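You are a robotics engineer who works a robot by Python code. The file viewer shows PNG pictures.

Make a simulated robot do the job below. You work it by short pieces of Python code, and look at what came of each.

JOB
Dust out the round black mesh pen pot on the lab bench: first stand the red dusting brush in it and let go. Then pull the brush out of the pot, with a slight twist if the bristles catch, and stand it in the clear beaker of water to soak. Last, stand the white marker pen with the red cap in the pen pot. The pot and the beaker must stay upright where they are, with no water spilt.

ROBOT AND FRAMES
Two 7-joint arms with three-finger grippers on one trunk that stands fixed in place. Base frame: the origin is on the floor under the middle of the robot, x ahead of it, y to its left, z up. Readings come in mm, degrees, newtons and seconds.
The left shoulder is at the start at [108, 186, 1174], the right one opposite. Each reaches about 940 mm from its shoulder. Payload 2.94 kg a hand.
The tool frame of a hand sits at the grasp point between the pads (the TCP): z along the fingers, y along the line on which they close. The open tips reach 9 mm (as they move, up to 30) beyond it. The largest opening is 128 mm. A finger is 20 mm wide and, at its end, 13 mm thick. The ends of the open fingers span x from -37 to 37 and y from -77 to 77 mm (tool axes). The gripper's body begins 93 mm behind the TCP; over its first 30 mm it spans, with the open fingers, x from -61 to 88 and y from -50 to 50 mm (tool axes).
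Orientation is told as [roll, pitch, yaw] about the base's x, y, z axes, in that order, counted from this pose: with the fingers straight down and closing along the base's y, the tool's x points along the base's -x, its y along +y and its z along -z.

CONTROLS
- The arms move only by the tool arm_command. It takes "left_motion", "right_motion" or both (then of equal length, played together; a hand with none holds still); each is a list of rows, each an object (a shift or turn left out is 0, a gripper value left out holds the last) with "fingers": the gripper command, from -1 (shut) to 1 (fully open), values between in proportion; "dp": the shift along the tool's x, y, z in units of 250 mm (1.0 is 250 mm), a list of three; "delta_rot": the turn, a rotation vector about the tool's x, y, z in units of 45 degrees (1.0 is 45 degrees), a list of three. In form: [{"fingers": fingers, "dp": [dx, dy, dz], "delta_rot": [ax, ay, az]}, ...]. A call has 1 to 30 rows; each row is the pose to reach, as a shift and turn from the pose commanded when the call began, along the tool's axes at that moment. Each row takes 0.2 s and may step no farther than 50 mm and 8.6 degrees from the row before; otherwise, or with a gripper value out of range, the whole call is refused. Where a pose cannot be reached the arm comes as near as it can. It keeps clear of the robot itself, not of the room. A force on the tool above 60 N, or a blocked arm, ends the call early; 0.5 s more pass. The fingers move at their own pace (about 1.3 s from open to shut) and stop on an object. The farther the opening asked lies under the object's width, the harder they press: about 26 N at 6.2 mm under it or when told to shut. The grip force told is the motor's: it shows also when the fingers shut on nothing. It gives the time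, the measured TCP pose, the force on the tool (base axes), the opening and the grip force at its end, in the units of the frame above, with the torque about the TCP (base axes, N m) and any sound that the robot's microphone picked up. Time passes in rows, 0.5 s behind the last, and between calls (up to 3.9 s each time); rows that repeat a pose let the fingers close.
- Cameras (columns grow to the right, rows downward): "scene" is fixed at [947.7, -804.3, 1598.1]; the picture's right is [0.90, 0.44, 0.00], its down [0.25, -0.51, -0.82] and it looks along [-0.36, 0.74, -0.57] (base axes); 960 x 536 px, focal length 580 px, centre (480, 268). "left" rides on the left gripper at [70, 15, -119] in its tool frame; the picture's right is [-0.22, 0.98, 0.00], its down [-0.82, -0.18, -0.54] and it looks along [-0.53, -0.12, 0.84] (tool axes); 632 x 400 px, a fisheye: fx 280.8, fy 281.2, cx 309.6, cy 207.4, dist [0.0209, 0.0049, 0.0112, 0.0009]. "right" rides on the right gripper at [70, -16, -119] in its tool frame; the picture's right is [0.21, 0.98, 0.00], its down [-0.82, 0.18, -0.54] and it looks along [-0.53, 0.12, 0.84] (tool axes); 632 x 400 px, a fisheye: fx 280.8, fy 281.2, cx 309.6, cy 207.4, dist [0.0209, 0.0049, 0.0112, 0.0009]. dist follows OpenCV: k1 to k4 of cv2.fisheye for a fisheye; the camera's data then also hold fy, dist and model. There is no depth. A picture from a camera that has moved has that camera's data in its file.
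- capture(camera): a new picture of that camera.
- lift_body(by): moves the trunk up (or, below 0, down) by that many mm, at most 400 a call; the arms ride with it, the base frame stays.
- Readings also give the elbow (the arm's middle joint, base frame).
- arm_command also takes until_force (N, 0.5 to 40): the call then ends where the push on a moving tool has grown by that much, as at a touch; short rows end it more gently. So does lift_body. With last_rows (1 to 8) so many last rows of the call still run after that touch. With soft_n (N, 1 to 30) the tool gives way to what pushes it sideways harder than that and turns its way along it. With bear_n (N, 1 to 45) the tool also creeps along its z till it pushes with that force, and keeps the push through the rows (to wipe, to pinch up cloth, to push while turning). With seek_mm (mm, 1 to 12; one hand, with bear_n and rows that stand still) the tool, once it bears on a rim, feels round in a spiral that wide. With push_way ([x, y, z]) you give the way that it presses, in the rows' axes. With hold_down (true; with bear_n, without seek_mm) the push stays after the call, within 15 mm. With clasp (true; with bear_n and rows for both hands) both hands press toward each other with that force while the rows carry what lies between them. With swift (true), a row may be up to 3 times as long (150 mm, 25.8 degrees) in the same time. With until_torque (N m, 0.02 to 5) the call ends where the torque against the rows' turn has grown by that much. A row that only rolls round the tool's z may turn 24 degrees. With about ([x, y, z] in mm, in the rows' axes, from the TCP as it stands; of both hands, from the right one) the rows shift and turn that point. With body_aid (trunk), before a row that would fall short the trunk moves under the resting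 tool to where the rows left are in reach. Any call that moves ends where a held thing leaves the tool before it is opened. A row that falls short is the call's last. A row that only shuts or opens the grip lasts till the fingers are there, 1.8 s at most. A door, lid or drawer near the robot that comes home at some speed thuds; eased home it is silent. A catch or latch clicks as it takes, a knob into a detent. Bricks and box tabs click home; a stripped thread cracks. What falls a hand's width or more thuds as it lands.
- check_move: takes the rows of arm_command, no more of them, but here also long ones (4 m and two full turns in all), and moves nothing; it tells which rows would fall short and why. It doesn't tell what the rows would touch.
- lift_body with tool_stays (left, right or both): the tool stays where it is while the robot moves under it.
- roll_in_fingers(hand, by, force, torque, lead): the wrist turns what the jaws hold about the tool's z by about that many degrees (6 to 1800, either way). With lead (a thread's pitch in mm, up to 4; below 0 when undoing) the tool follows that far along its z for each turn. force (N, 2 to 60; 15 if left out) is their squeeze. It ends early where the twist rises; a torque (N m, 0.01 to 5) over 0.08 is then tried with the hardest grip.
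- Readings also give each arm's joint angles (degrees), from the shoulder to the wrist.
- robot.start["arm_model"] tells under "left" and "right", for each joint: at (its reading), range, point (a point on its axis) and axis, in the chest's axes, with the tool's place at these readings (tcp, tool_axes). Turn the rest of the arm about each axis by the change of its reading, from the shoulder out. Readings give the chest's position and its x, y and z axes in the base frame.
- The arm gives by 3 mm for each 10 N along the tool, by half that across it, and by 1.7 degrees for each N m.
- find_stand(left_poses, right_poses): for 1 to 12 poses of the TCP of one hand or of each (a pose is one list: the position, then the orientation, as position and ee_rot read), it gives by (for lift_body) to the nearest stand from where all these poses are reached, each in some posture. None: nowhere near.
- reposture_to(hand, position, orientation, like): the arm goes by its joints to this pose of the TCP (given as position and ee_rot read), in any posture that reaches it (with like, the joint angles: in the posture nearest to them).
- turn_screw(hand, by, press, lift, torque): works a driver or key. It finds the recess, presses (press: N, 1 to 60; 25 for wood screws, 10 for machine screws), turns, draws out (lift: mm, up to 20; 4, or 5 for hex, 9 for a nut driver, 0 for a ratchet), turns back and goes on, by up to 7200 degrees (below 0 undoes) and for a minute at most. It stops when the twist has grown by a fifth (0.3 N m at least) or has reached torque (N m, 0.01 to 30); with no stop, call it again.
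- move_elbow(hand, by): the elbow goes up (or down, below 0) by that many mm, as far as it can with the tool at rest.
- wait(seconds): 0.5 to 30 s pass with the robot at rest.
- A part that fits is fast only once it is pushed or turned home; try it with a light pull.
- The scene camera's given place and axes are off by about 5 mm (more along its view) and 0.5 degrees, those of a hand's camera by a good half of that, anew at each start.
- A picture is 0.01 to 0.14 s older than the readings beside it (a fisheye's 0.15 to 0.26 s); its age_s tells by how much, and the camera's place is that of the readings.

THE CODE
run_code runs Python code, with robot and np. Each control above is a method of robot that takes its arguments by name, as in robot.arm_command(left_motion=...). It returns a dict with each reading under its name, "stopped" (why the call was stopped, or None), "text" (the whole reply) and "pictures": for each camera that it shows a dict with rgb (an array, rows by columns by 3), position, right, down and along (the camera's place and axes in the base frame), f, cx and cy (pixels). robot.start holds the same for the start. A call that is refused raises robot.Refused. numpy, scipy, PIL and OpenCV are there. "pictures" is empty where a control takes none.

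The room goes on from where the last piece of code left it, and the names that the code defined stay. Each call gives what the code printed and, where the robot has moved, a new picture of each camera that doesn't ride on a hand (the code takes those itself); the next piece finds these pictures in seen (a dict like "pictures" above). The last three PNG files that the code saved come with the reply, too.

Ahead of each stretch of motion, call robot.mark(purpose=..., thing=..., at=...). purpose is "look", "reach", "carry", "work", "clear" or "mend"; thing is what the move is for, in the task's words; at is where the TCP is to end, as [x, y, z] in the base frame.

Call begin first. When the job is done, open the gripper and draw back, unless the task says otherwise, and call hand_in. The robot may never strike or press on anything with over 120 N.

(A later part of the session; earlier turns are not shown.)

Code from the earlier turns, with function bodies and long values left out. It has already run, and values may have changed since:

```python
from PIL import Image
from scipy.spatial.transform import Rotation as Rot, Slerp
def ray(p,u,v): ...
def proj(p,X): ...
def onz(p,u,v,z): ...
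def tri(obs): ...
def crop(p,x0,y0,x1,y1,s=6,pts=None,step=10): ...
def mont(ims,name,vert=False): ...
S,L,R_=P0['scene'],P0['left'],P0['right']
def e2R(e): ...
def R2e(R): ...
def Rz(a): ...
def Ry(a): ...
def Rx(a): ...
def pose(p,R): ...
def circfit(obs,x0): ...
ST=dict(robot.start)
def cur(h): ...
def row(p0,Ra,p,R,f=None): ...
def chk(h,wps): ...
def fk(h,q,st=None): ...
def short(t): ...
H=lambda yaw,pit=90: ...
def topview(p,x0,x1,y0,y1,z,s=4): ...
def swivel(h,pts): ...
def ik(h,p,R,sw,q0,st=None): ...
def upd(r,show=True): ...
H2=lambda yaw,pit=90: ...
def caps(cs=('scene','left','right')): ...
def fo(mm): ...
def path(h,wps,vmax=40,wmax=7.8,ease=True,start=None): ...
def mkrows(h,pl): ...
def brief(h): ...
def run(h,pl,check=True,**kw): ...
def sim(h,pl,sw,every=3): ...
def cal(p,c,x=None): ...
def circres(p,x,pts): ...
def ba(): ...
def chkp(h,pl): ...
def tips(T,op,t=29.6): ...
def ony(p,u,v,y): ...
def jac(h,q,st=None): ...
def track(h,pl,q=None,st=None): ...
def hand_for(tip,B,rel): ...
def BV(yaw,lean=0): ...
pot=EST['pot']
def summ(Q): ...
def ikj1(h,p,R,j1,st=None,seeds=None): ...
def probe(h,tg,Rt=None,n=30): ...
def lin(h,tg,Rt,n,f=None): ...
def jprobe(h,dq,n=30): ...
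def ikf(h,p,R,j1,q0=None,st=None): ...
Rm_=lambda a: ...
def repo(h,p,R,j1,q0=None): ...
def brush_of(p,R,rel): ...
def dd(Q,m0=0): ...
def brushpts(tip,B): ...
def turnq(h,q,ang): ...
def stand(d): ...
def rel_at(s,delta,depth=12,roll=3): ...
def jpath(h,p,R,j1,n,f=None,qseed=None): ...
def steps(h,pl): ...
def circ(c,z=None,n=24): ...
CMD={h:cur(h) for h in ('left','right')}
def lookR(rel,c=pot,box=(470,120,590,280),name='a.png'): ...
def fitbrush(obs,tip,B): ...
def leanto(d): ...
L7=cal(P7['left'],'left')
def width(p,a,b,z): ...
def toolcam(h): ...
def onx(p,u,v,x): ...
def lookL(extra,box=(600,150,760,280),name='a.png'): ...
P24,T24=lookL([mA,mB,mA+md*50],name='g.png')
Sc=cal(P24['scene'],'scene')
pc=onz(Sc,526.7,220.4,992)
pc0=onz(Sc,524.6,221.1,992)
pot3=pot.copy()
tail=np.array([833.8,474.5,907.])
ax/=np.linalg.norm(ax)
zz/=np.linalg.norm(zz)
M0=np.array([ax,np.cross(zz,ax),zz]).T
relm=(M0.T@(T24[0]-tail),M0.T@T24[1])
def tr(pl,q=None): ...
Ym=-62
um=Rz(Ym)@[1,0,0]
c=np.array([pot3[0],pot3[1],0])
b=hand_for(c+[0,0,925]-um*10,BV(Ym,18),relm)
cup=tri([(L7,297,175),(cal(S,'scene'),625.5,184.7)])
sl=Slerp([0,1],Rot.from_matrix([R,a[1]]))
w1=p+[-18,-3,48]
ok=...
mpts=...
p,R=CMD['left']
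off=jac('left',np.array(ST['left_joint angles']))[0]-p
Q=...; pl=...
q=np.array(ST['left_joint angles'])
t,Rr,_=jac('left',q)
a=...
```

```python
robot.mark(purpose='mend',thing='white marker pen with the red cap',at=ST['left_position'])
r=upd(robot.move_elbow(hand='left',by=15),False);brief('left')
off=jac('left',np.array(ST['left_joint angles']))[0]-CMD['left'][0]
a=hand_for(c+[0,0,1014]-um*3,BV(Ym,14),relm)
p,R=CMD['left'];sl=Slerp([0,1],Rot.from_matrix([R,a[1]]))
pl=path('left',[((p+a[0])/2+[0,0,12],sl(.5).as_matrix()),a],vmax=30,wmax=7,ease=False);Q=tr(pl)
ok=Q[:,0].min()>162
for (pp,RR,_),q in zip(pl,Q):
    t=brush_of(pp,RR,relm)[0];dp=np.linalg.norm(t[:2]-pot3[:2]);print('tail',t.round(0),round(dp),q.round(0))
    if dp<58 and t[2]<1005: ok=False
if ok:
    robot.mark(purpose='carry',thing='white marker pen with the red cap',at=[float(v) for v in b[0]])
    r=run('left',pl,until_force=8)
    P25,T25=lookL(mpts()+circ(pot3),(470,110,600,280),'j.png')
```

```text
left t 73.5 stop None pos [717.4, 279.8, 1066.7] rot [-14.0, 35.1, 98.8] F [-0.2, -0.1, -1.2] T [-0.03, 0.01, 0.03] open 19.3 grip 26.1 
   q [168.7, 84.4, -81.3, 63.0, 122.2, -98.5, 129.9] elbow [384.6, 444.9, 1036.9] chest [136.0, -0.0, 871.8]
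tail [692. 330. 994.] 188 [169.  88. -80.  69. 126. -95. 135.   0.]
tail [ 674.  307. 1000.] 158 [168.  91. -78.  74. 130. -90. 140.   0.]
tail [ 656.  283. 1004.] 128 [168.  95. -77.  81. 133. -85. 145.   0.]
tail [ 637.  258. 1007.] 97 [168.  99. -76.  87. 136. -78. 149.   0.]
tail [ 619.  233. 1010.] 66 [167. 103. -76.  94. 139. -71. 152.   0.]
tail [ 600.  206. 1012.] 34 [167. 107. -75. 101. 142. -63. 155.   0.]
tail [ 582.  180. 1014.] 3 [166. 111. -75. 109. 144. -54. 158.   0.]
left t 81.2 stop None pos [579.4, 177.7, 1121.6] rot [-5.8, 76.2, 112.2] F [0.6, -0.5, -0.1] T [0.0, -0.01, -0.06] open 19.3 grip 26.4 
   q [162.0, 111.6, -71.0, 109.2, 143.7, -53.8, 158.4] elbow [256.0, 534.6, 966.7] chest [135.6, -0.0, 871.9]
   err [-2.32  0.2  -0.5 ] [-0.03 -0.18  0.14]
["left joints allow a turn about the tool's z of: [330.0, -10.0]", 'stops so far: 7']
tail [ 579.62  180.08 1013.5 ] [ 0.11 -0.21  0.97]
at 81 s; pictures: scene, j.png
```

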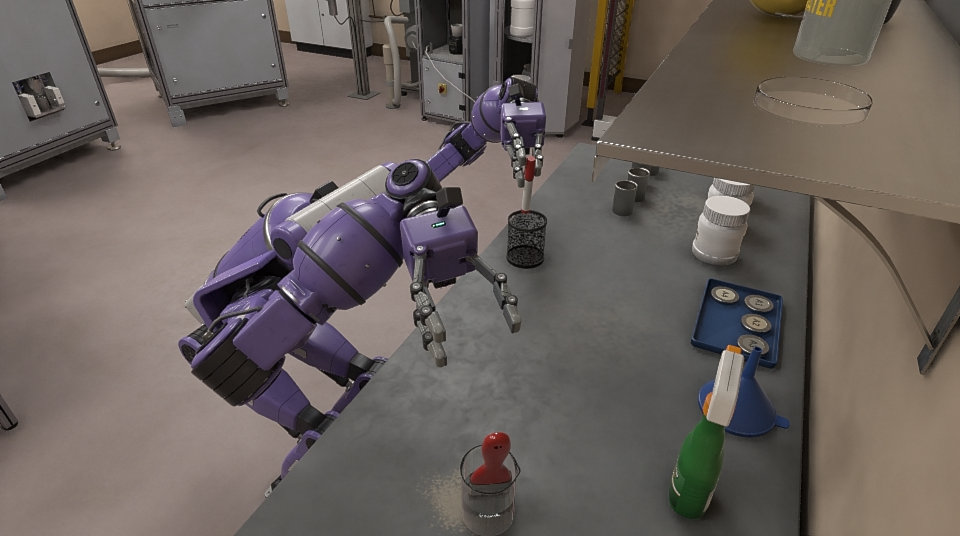

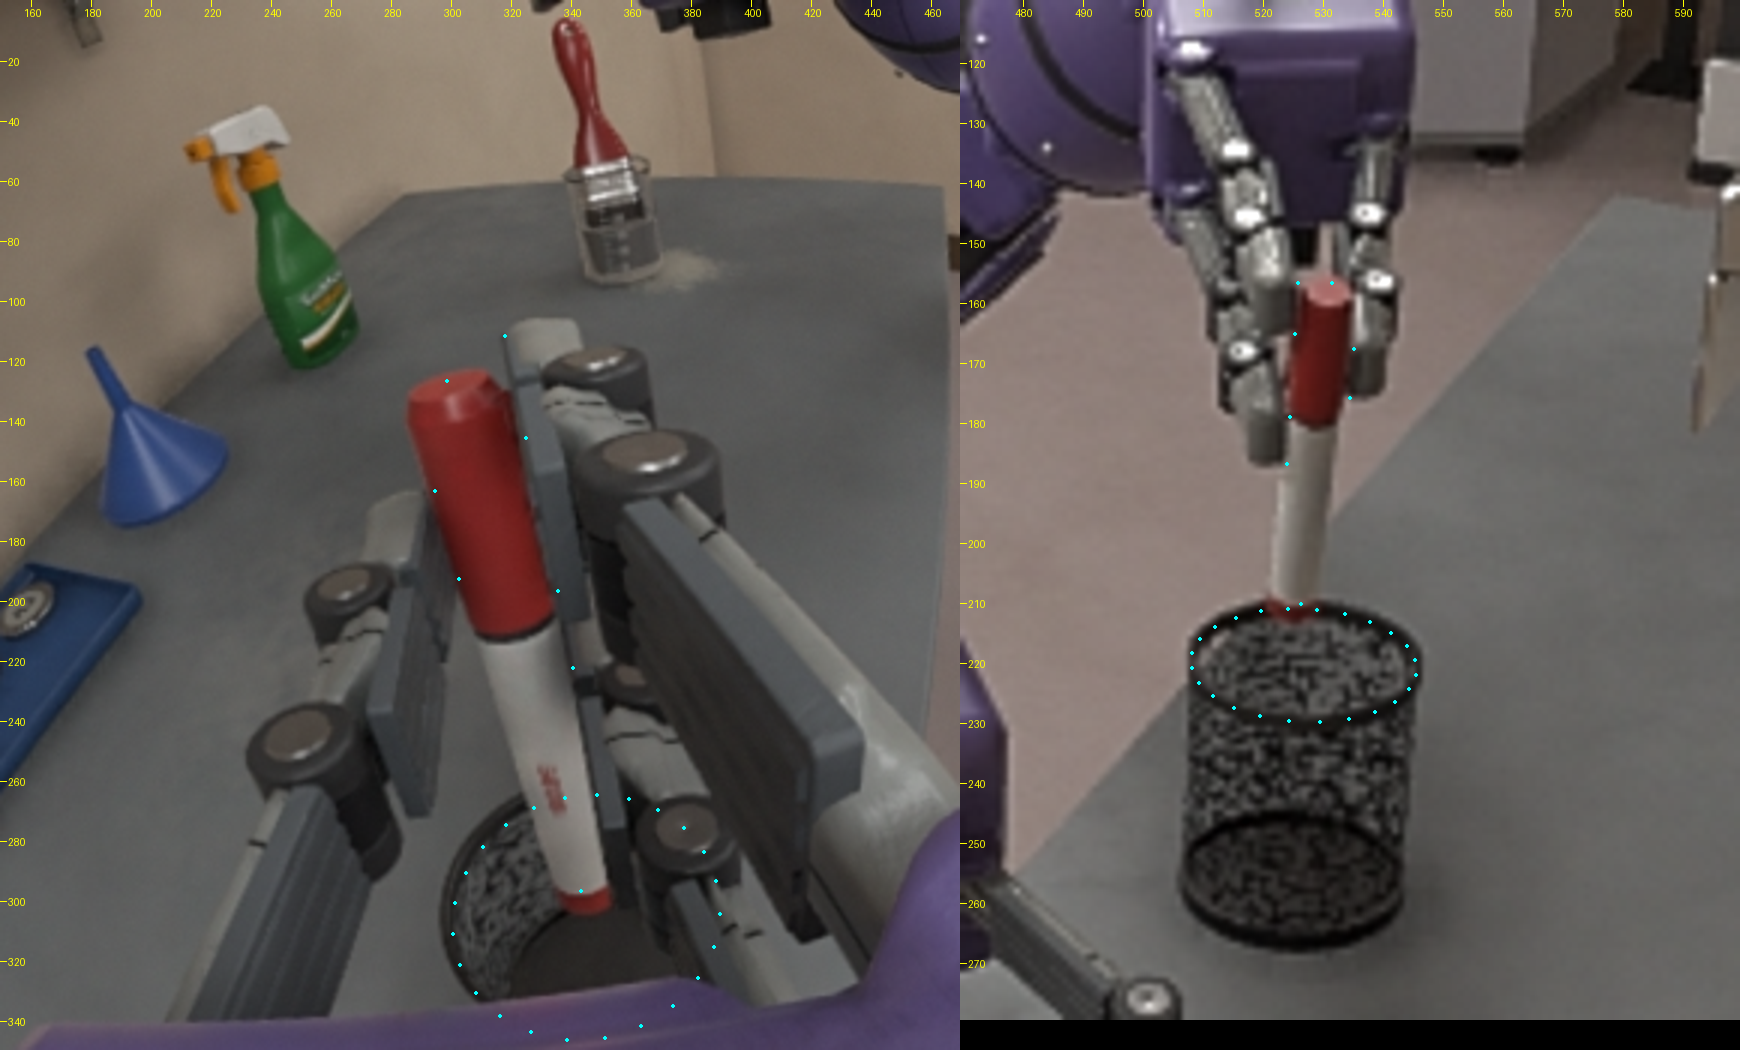

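```python
q=np.array(ST['left_joint angles']);t,Rr,_=jac('left',q);off=t-CMD['left'][0]
for j in [162,164,166,168,169]:
    qq=ikf('left',t,Rr,j)[0]
    print(j,(fk('left',qq)[2][3]-fk('left',q)[2][3]).round(2),round(swivel('left',fk('left',qq)[2]),1),tr(path('left',[b],vmax=15),qq)[:,0].round(1))
for Ym_ in [-54,-58,-62,-68,-75]:
    for lean in [10,18,28]:
        bb=hand_for(c+[0,0,925]-Rz(Ym_)@[lean*.6,0,0],BV(Ym_,lean),relm);Q=tr(path('left',[bb],vmax=15,ease=False));print(Ym_,lean,Q[:,0].round(1),Q[-1].round(0))
```

```text
162 [0. 0. 0.] 67.5 [161.7 161.2 160.3 159.5 158.8 158.  157.5 157.2]
164 [ 0.17  0.02 -0.16] 67.4 [163.7 163.2 162.4 161.6 160.8 160.  159.5 159.2]
166 [ 0.34  0.04 -0.31] 67.3 [165.7 165.2 164.4 163.6 162.8 162.  161.5 161.3]
168 [ 0.51  0.06 -0.47] 67.2 [167.7 167.2 166.4 165.6 164.8 164.1 163.6 163.3]
169 [ 0.59  0.07 -0.55] 67.1 [168.7 168.2 167.4 166.6 165.9 165.1 164.6 164.3]
-54 10 [161.  160.1 159.2 158.4 157.6 156.7] [157. 125. -78. 127. 141. -35. 155.   0.]
-54 18 [161.3 160.5 159.7 158.9 158.  157. ] [157. 120. -74. 123. 134. -45. 165.   0.]
-54 28 [161.6 161.2 160.8 160.4 159.9 159.5 132.6] [133. 113. -46. 118. 130. -56. 172.   0.]
-58 10 [161.  160.  159.2 158.5 157.9 157.5] [157. 124. -81. 124. 148. -38. 147.   0.]
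-58 18 [161.2 160.4 159.6 158.8 158.  157.2] [157. 119. -76. 121. 140. -46. 158.   0.]
-58 28 [161.6 161.1 160.7 160.2 159.8 159.3 158.8] [159. 112. -73. 117. 132. -58. 167.   0.]
-62 10 [160.9 159.9 159.1 158.5 158.1 157.8] [158. 123. -82. 121. 154. -41. 140.   0.]
-62 18 [161.2 160.3 159.5 158.8 158.  157.2] [157. 118. -77. 118. 145. -49. 151.   0.]
-62 28 [161.5 161.1 160.6 160.1 159.6 159.1 158.6] [159. 111. -74. 114. 137. -59. 161.   0.]
-68 10 [160.8 159.8 159.1 158.4 158.  157.7] [158. 120. -84. 117. 162. -47. 131.   0.]
-68 18 [161.1 160.2 159.3 158.5 157.7 156.9] [157. 116. -79. 114. 152. -53. 142.   0.]
-68 28 [161.5 160.9 160.4 159.8 159.2 158.7 158.1] [158. 110. -75. 111. 143. -62. 152.   0.]
-75 10 [160.7 159.6 158.7 157.9 161.5 169.5] [170. 118. -95. 113. 164. -54. 128.  49.]
-75 18 [161.  160.  159.  158.1 157.1 156.2] [156. 113. -80. 109. 159. -59. 133.   0.]
-75 28 [161.4 160.7 160.1 159.4 158.8 158.1 157.4] [157. 108. -76. 107. 149. -66. 143.   0.]
at 81 s; pictures: none, as the robot has not moved
```

```python
a2=hand_for(c+[0,0,1004]-um*3,BV(Ym,14.5),relm)
try: r=repo('left',*a2,168.0)
except robot.Refused as ex: print('refused',ex)
off=jac('left',np.array(ST['left_joint angles']))[0]-CMD['left'][0]
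print(tr(path('left',[b],vmax=15))[:,0].round(1))
```

```text
want [168.  111.8 -78.3 109.9 143.4 -53.5 157.7] 2.922491701624815e-13
refused it found no way there; nothing moved
[161.7 161.2 160.3 159.5 158.8 158.  157.5 157.2]
at 81 s; pictures: scene
```

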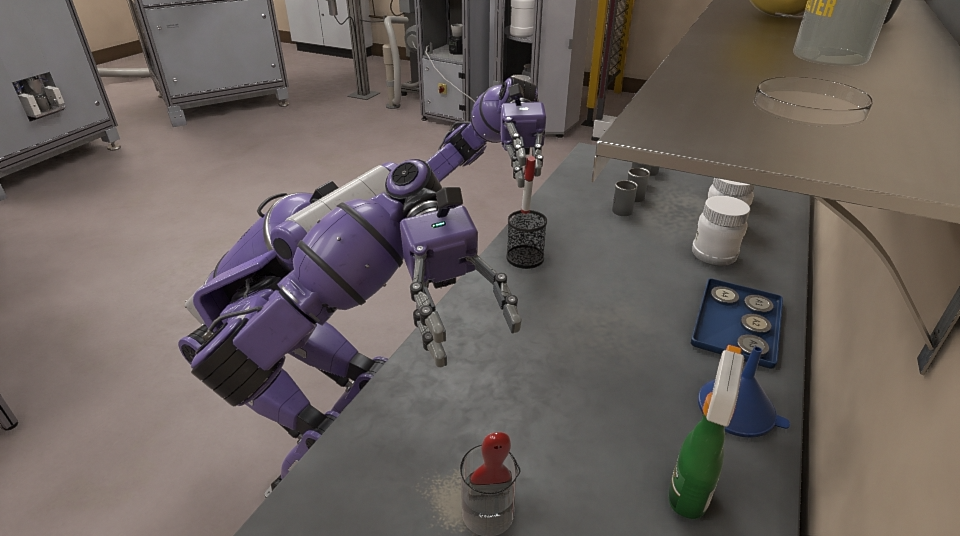

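```python
tR,RR,ptsR=fk('right',ST['right_joint angles'],stand(45));print('right worst case',np.array(tips((tR,RR),106)).round(0),ptsR[3].round(0))
robot.mark(purpose='carry',thing='white marker pen with the red cap',at=[float(v) for v in hand_for(c+[0,0,920]-um*19,BV(Ym,26),relm)[0]])
r=upd(robot.lift_body(by=-40,until_force=6),False);brief('left');brief('right')
CMD={h:cur(h) for h in ('left','right')}
off=jac('left',np.array(ST['left_joint angles']))[0]-CMD['left'][0]
wm=Rz(Ym)@[0,1,0];print('thumb side',-CMD['left'][1][:,1]@wm)
b=hand_for(c+[0,0,921]-um*18+wm*4,BV(Ym,26),relm)
pl=lin('left',*b,4);print(tr(pl).round(1),chkp('left',pl))
P26,T26=lookL(mpts()+circ(pot3),(470,110,600,280),'k.png')
```

```text
right worst case [[ 793. -320. 1093.]
 [ 790. -316. 1073.]
 [ 724. -403. 1113.]
 [ 721. -398. 1094.]
 [ 715. -390. 1062.]
 [ 711. -385. 1042.]] [ 420. -429.  987.]
left t 84.2 stop None pos [582.4, 176.8, 1085.0] rot [-5.7, 76.0, 112.2] F [-0.3, -0.1, 0.0] T [0.0, -0.04, 0.01] open 19.3 grip 26.1 
   q [170.6, 112.4, -77.3, 110.6, 142.5, -54.2, 159.8] elbow [266.3, 536.6, 926.1] chest [145.0, -0.2, 836.5]
right t 84.2 stop None pos [712.3, -336.9, 1115.7] rot [-16.4, 74.1, 119.8] F [-0.2, 0.1, -0.3] T [-0.04, 0.03, -0.02] open 80.0 grip 0.0 
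   q [166.2, 81.5, -71.4, 103.1, -141.0, 115.0, 69.5] elbow [409.9, -433.5, 1001.0] chest [145.0, -0.2, 836.5]
thumb side 0.9997003384998635
[[169.5 112.  -76.8 110.8 141.2 -56.3 160.4   0. ]
 [169.1 111.6 -77.  111.1 139.9 -58.3 161.    0. ]
 [168.6 111.1 -77.3 111.4 138.5 -60.1 161.6   0. ]
 [168.2 110.6 -77.6 111.8 137.2 -61.9 162.2   0. ]] every row is in reach
tail [582.44 179.51 976.91] [ 0.11 -0.22  0.97]
at 84 s; pictures: scene, k.png
```

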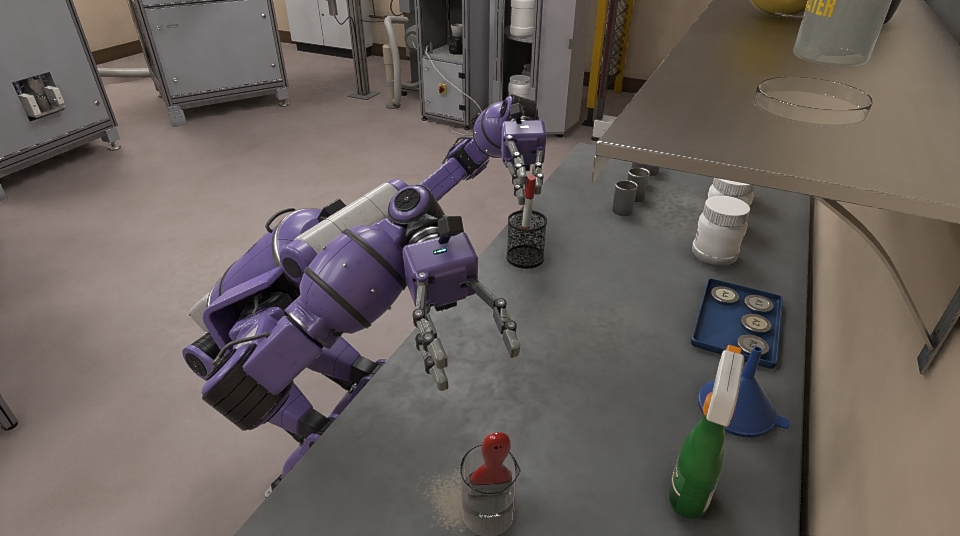

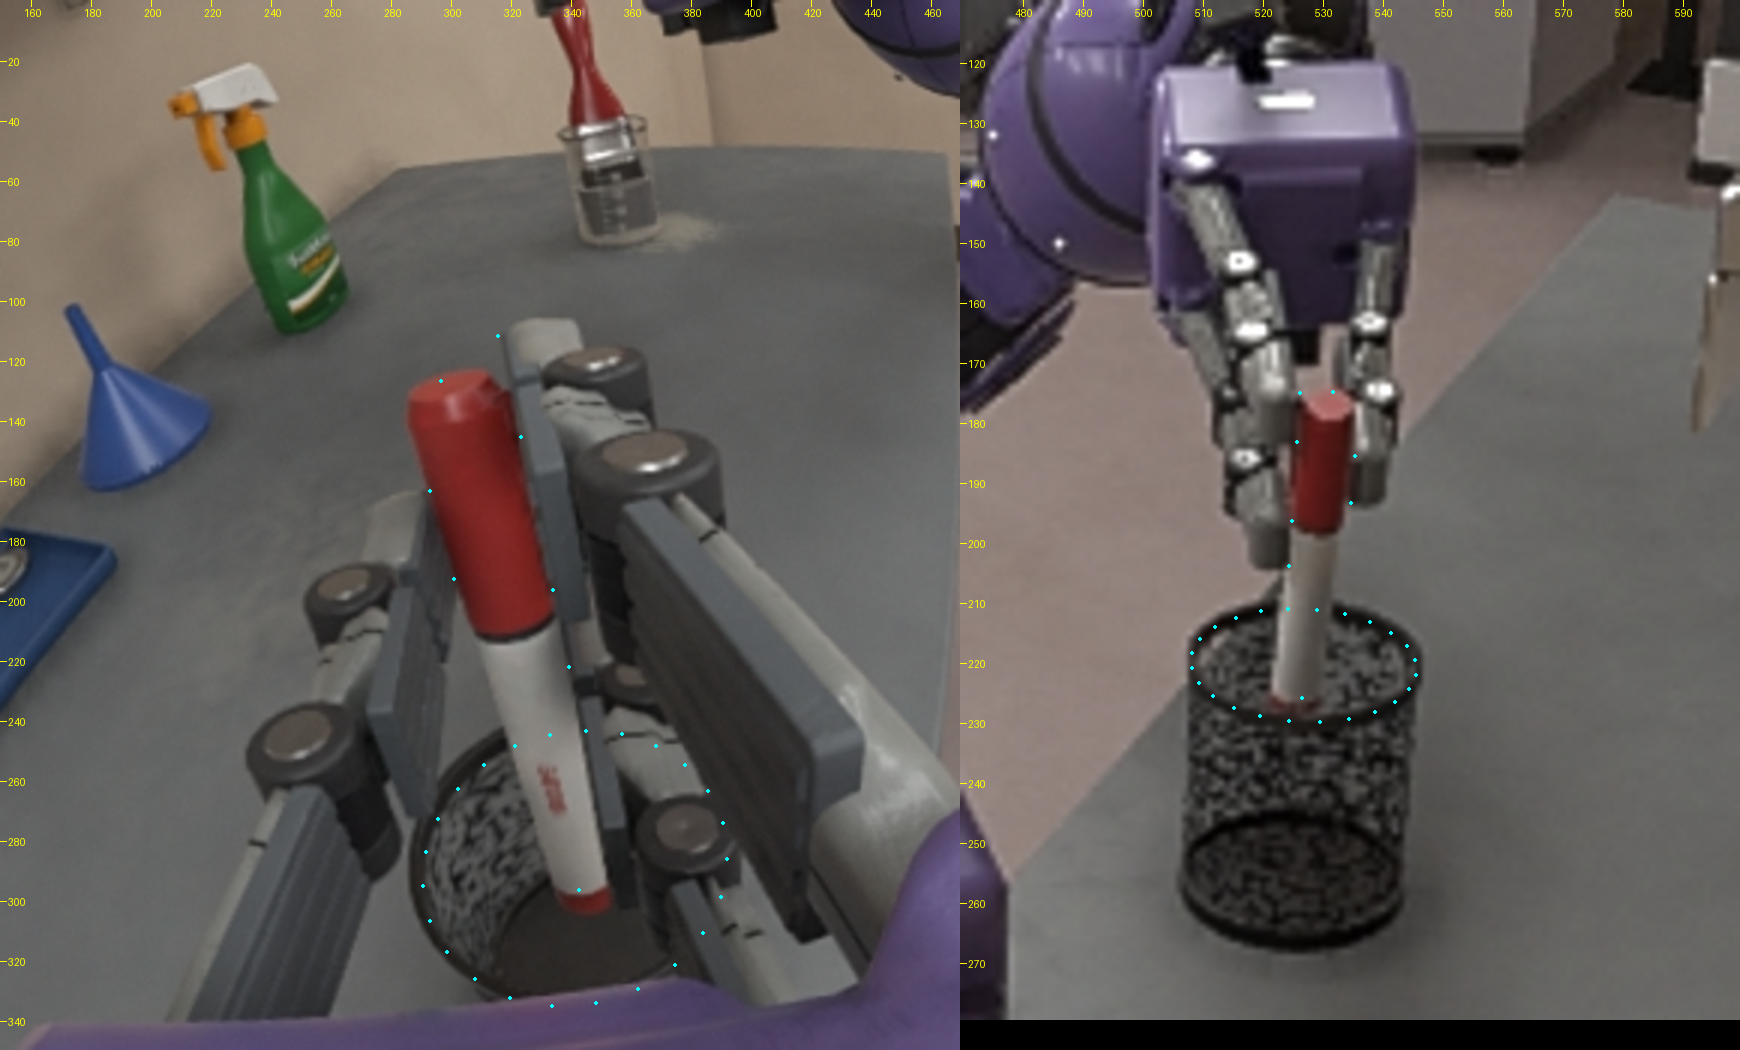

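```python
b=hand_for(c+[0,0,922]-um*16+wm*5.5,BV(Ym,24),relm)
r=run('left',lin('left',*b,4),until_force=4)
P27,T27=lookL(mpts()+circ(pot3),(480,150,580,280),'l.png')
```

```text
left t 86.9 stop None pos [589.0, 175.0, 1027.0] rot [-2.9, 66.1, 115.0] F [0.4, 0.9, -0.1] T [0.01, 0.03, 0.01] open 19.3 grip 26.2 
   q [166.9, 111.9, -76.9, 112.5, 138.2, -59.8, 161.0] elbow [266.8, 534.0, 924.8] chest [145.1, -0.2, 836.5]
   err [-0.27 -0.01 -1.07] [0.03 0.01 0.17]
["left joints allow a turn about the tool's z of: [330.0, -10.0]", 'stops so far: 7']
tail [580.03 194.01 920.94] [ 0.19 -0.36  0.91]
at 87 s; pictures: scene, l.png
```

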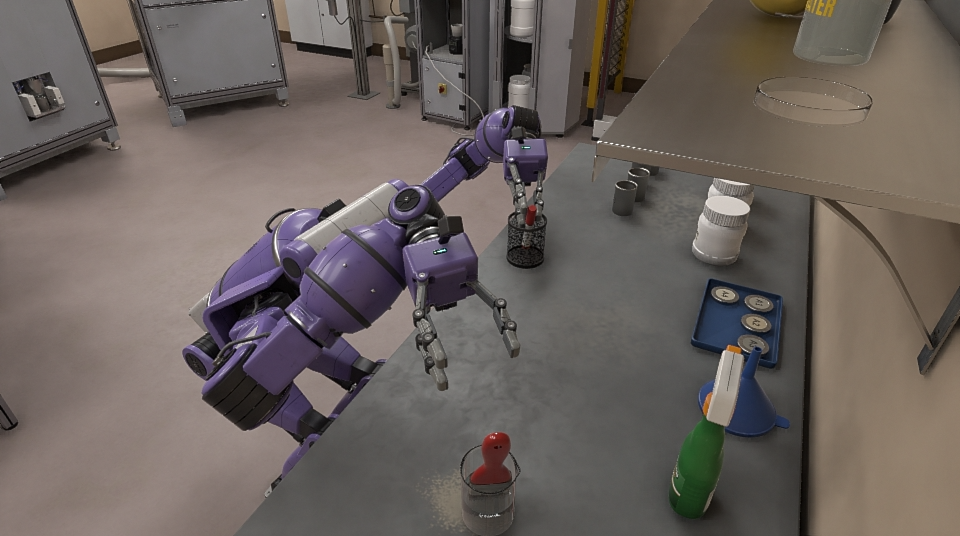

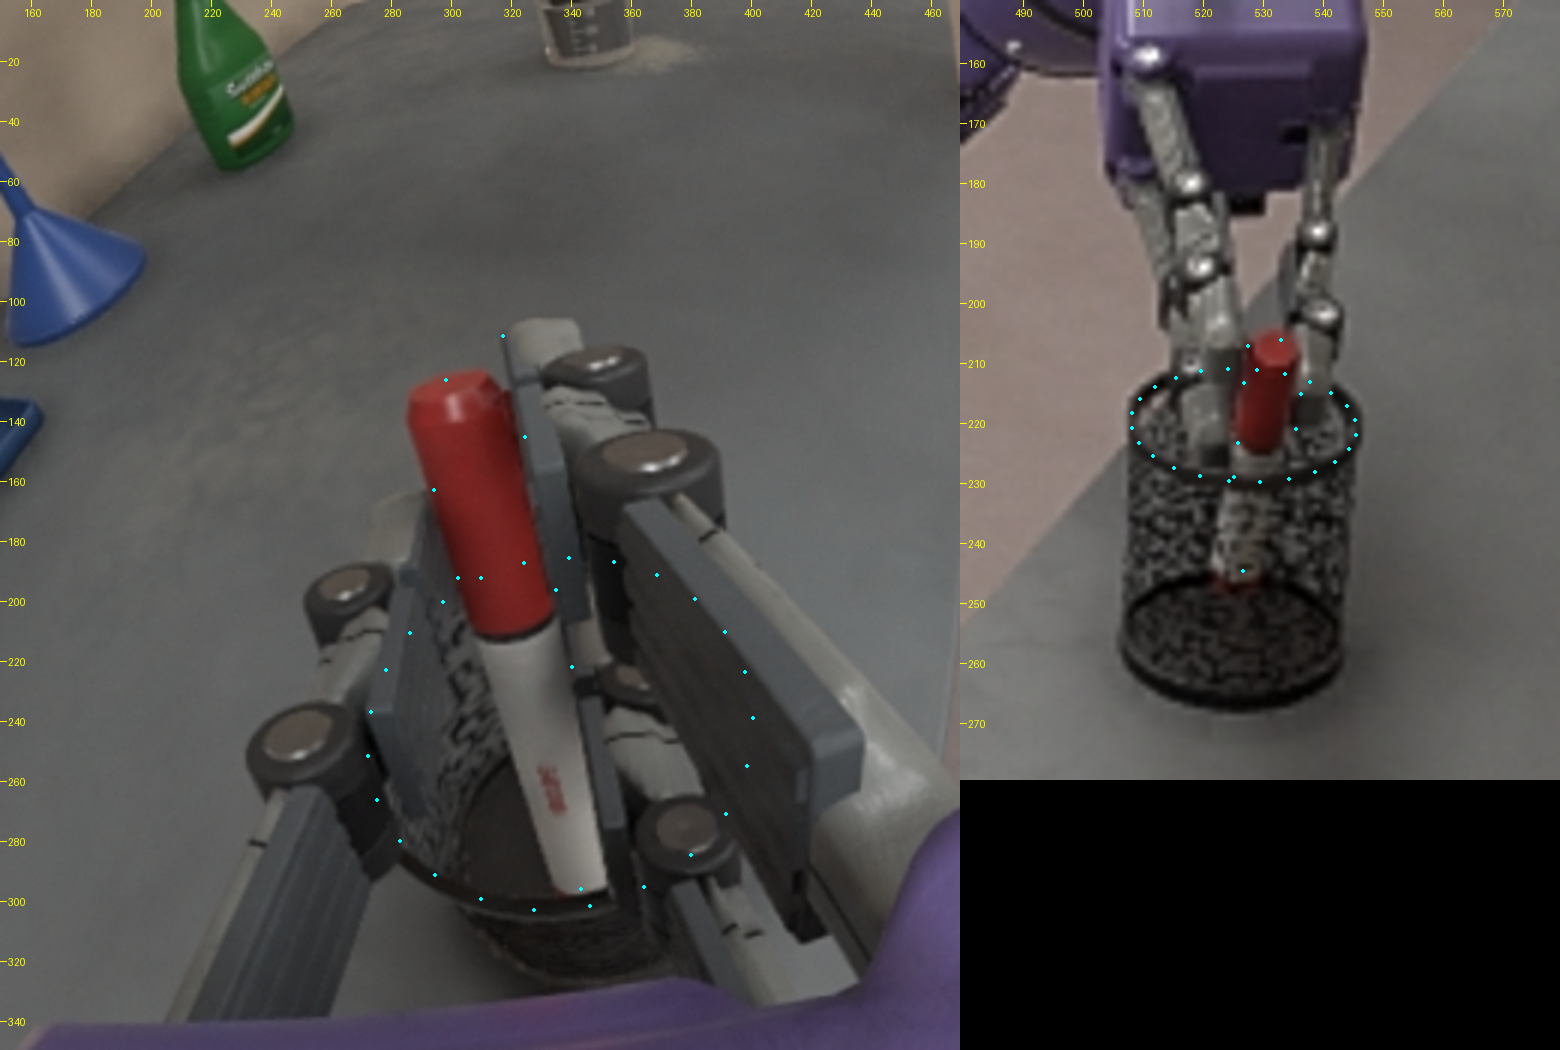

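```python
p,R=CMD['left']
back=(p-um*60+[0,0,105],Rot.from_rotvec(-np.radians(10)*wm).as_matrix()@R)
robot.mark(purpose='clear',thing='white marker pen with the red cap',at=[float(v) for v in back[0]])
r=run('left',[(p,R,25),(p,R,33)])
P28,T28=lookL(circ(pot3),(480,150,580,280),'m.png')
off=jac('left',np.array(ST['left_joint angles']))[0]-p
pl=path('left',[(p-um*10+[0,0,35],R,33),(back[0],back[1],128)],vmax=22);print(tr(pl).round(0),[round(x[2]) for x in pl],[round(x[0][2]-p[2]) for x in pl],chkp('left',pl))
```

```text
left t 88.3 stop None pos [589.0, 175.1, 1027.2] rot [-3.1, 66.1, 115.0] F [0.2, 0.8, 0.2] T [0.01, -0.02, 0.0] open 32.8 grip 0.0 
   q [166.9, 111.9, -76.9, 112.4, 138.2, -59.8, 161.0] elbow [266.8, 534.0, 924.8] chest [145.1, -0.2, 836.5]
   err [-0.27  0.09 -0.87] [ 0.06 -0.07  0.35]
["left joints allow a turn about the tool's z of: [330.0, -10.0]", 'stops so far: 7']
[[167. 111. -76. 111. 138. -61. 161.   0.]
 [168. 110. -76. 109. 138. -63. 162.   0.]
 [170. 109. -74. 107. 139. -65. 163.   0.]
 [169. 110. -73. 105. 140. -65. 162.   0.]
 [170. 110. -71. 104. 141. -66. 162.   0.]
 [169. 111. -70. 102. 143. -66. 161.   0.]
 [170. 112. -69. 101. 144. -66. 160.   0.]
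 [170. 112. -69. 101. 145. -66. 160.   0.]] [33, 33, 38, 60, 83, 105, 120, 128] [7, 20, 39, 57, 74, 90, 100, 105] every row is in reach
at 88 s; pictures: scene, m.png
```

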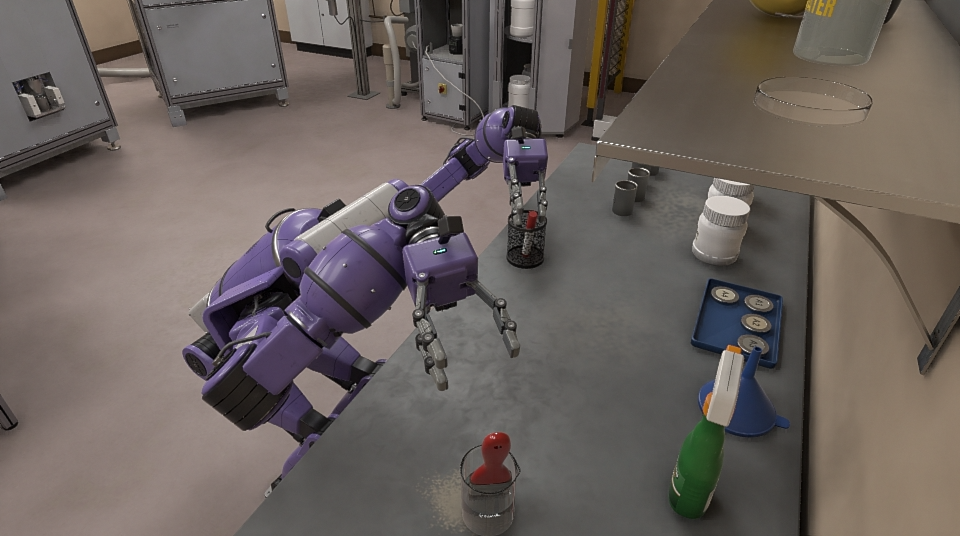

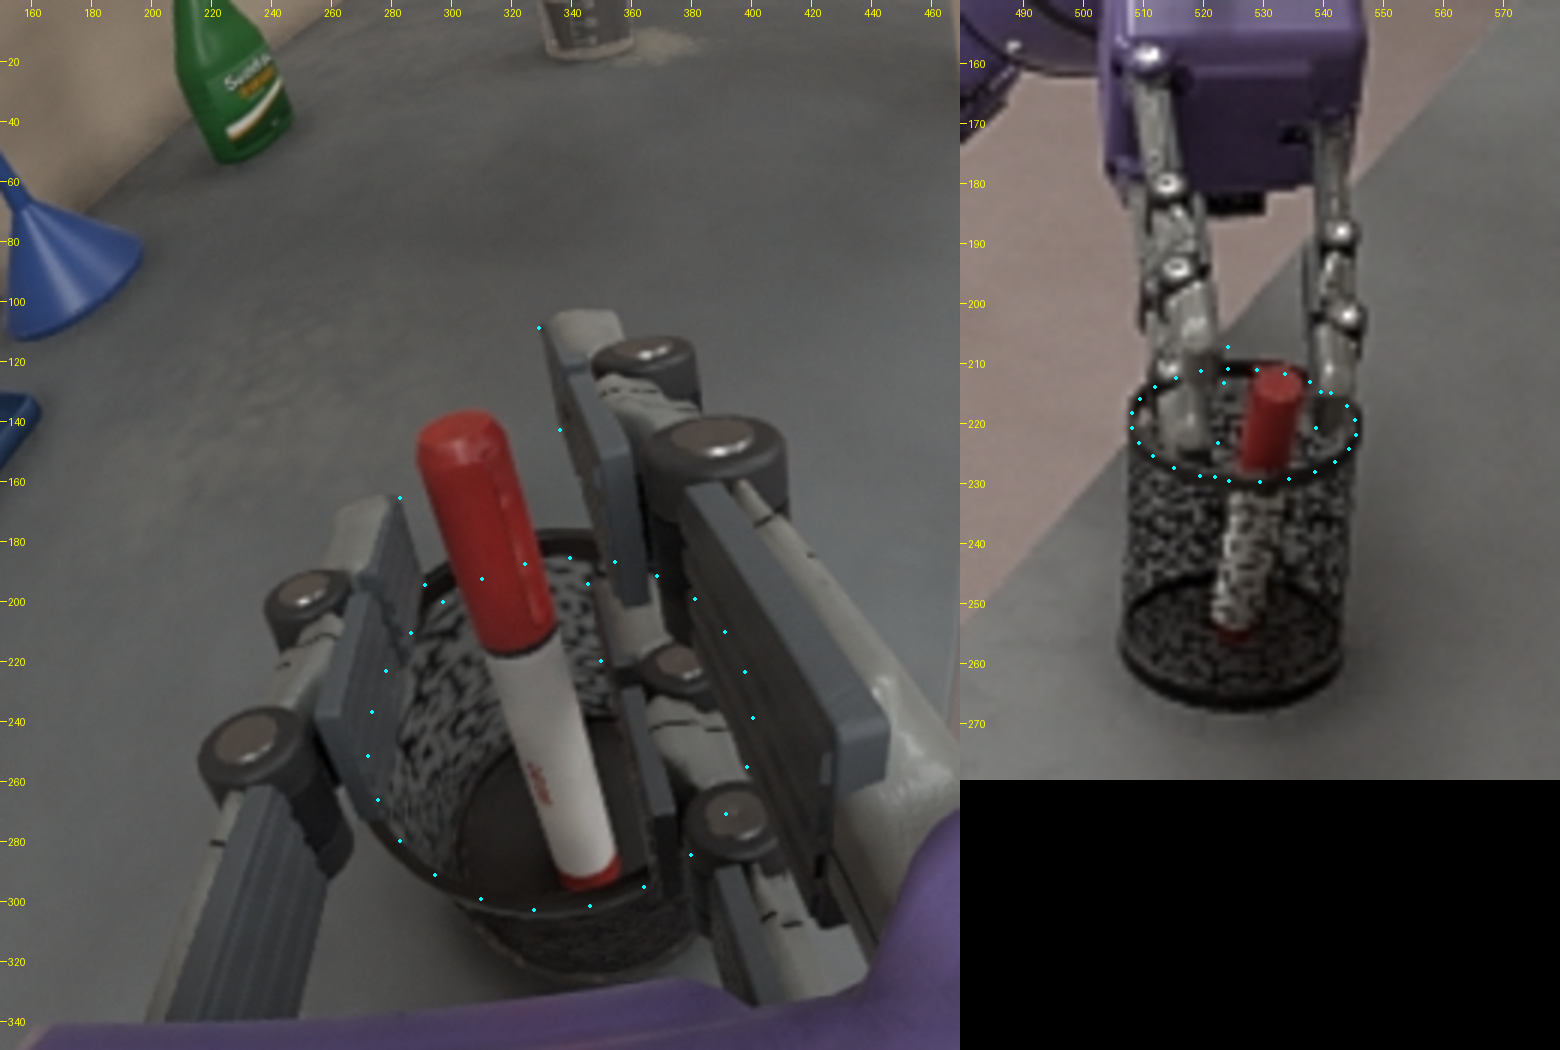

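```python
back=(p-um*75+[0,0,125],Rot.from_rotvec(-np.radians(12)*wm).as_matrix()@R)
plL=path('left',[(p-um*10+[0,0,35],R,33),(back[0],back[1],128)],vmax=24)
pr,Rr_=CMD['right'];n=len(plL)
plR=lin('right',pr+[-45,25,50],Rz(20)@Rr_,n)
plR=[(a_,b_,128 if i>=3 else None) for i,(a_,b_,_) in enumerate(plR)]
print(tr(plL)[:,0].round(1),track('right',plR).round(0))
kw=dict(left_motion=mkrows('left',plL),right_motion=mkrows('right',plR))
t=robot.check_move(**kw)['text'];print(t)
if 'every row' in t and track('right',plR)[:,0].min()>164.5:
    robot.mark(purpose='clear',thing='white marker pen with the red cap',at=[float(v) for v in back[0]])
    r=upd(robot.arm_command(**kw),False);brief('left');brief('right')
    PF=caps()
    mont([Image.fromarray(PF['left']['rgb']).resize((948,600)),Image.fromarray(PF['right']['rgb']).resize((948,600))],'n.png')
    mont([crop(S,420,150,810,536,2,step=50),crop(PF['scene'],420,150,810,536,2,step=50)],'o.png')
```

```text
[167.4 168.3 169.5 169.5 169.5 169.5 169.5 169.5 169.5] [[ 167.   82.  -71.  104. -140.  114.   68.    0.]
 [ 167.   83.  -70.  105. -138.  113.   67.    0.]
 [ 168.   84.  -69.  105. -137.  112.   66.    0.]
 [ 168.   84.  -68.  106. -135.  111.   65.    0.]
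 [ 169.   85.  -67.  107. -133.  110.   64.    0.]
 [ 169.   86.  -66.  107. -132.  109.   63.    0.]
 [ 170.   86.  -64.  107. -130.  109.   61.    0.]
 [ 169.   87.  -62.  107. -129.  108.   60.    0.]
 [ 170.   87.  -61.  107. -127.  107.   59.    0.]]
every row is in reach
left t 90.7 stop None pos [551.9, 240.2, 1150.2] rot [-5.8, 77.9, 112.1] F [0.5, 0.4, -0.4] T [-0.01, -0.02, 0.0] open 127.9 grip 0.1 
   q [170.7, 111.8, -67.3, 98.2, 145.1, -67.8, 160.8] elbow [264.5, 532.2, 929.7] chest [145.4, -0.3, 834.5]
right t 90.7 stop None pos [668.2, -312.3, 1167.1] rot [-16.4, 74.2, 139.9] F [-0.7, 0.0, 1.6] T [-0.01, -0.02, 0.0] open 127.4 grip 0.0 
   q [163.6, 85.2, -52.5, 106.7, -129.7, 109.6, 56.0] elbow [393.6, -453.0, 991.7] chest [145.4, -0.3, 834.5]
at 91 s; pictures: scene, n.png, o.png
```

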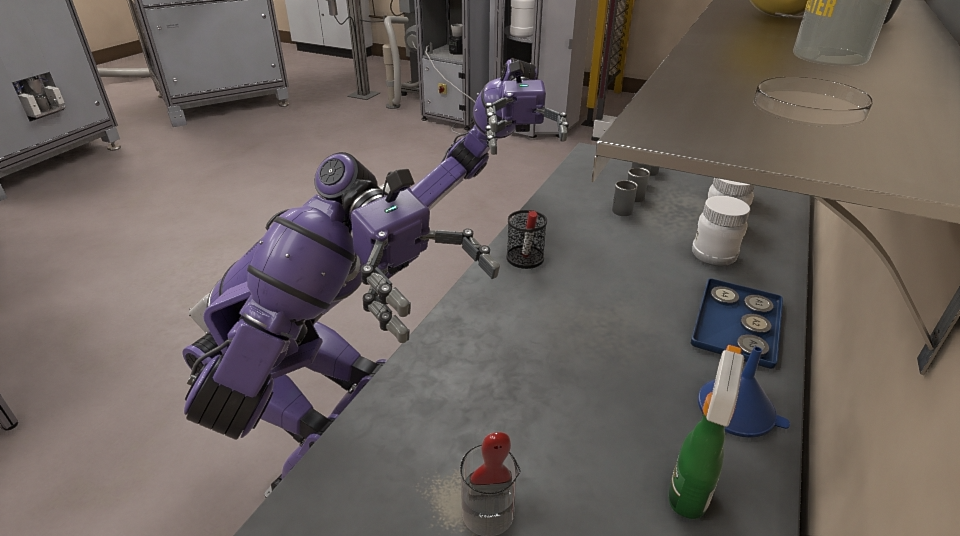

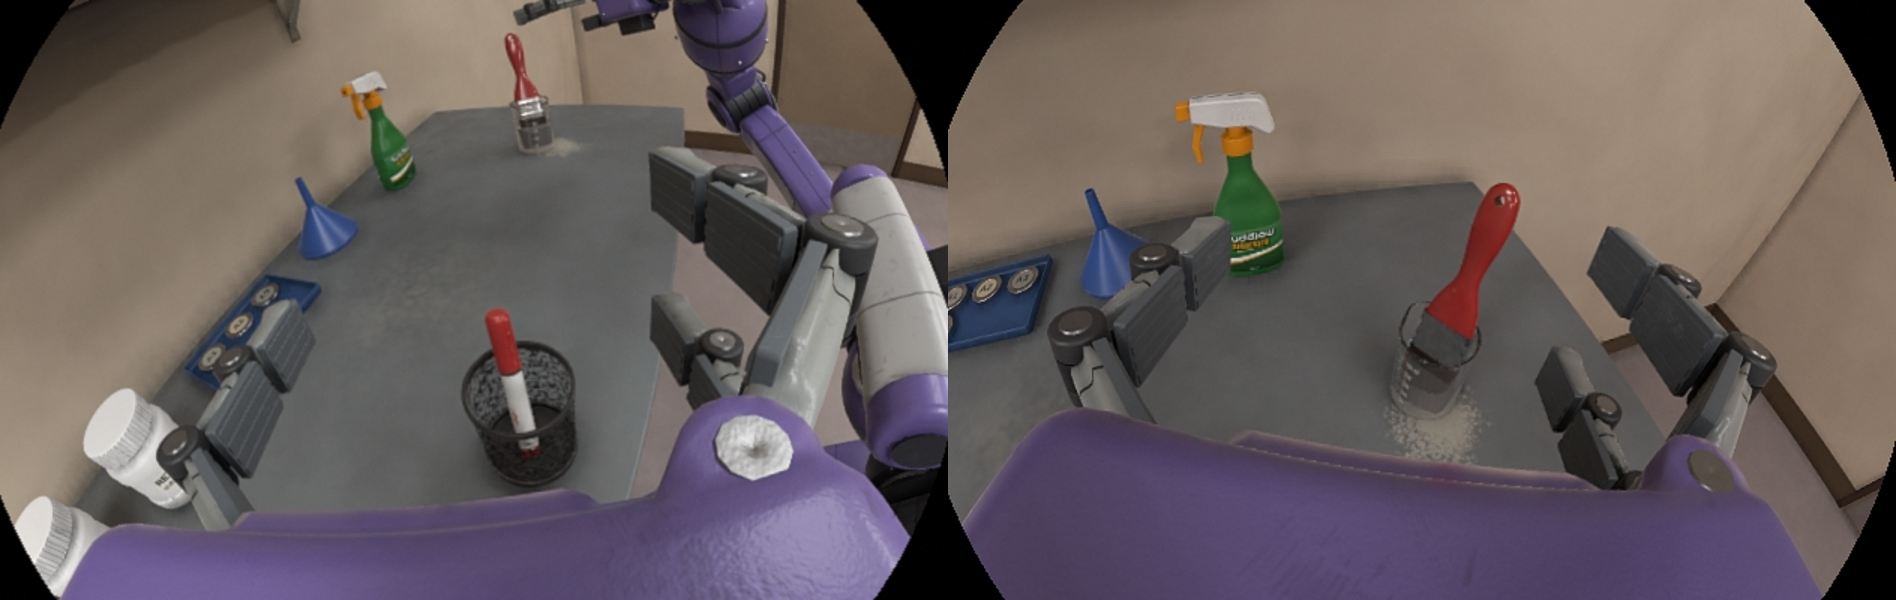

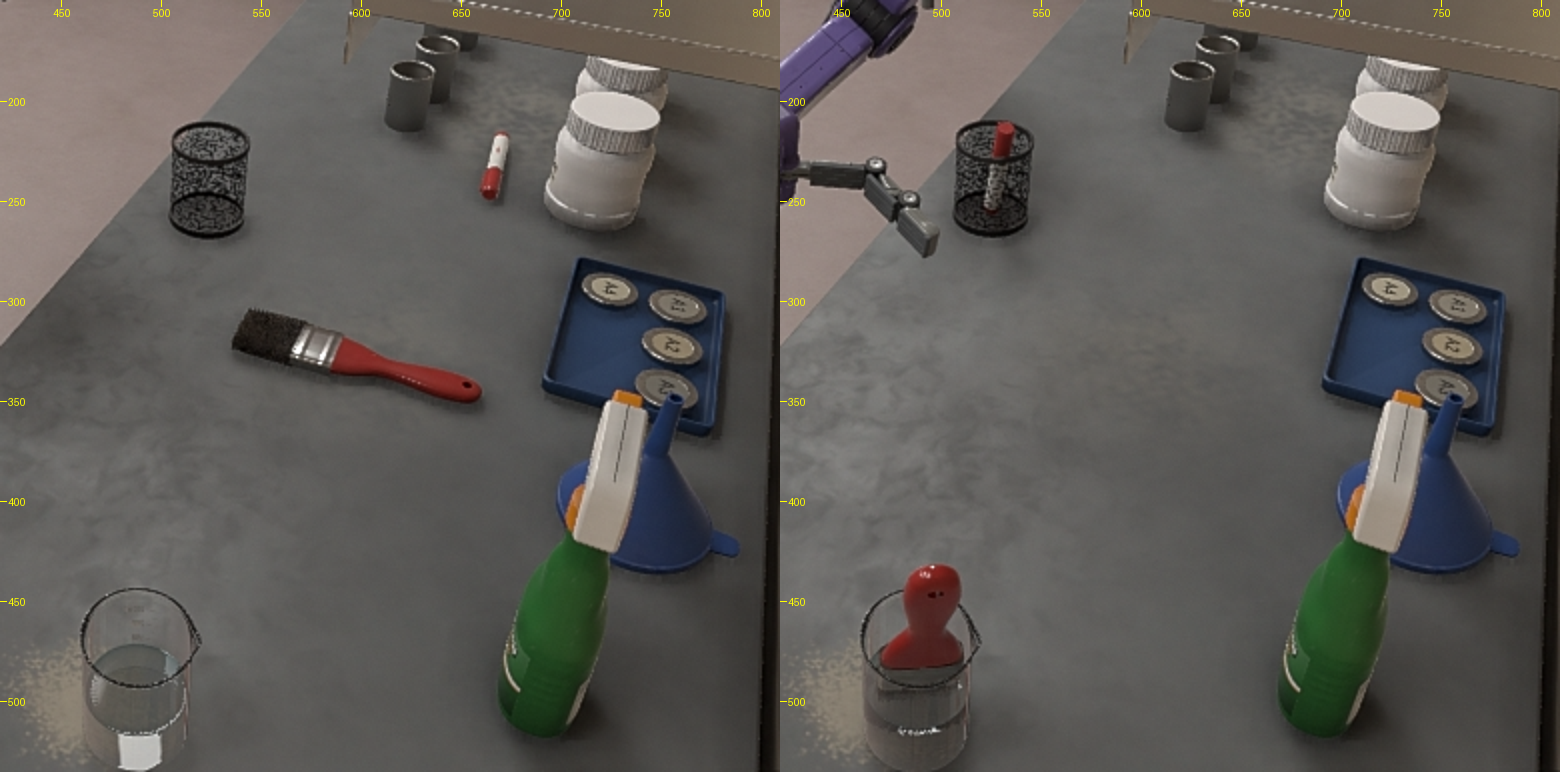

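Request:
hand_in()

```text
Handed in.
```

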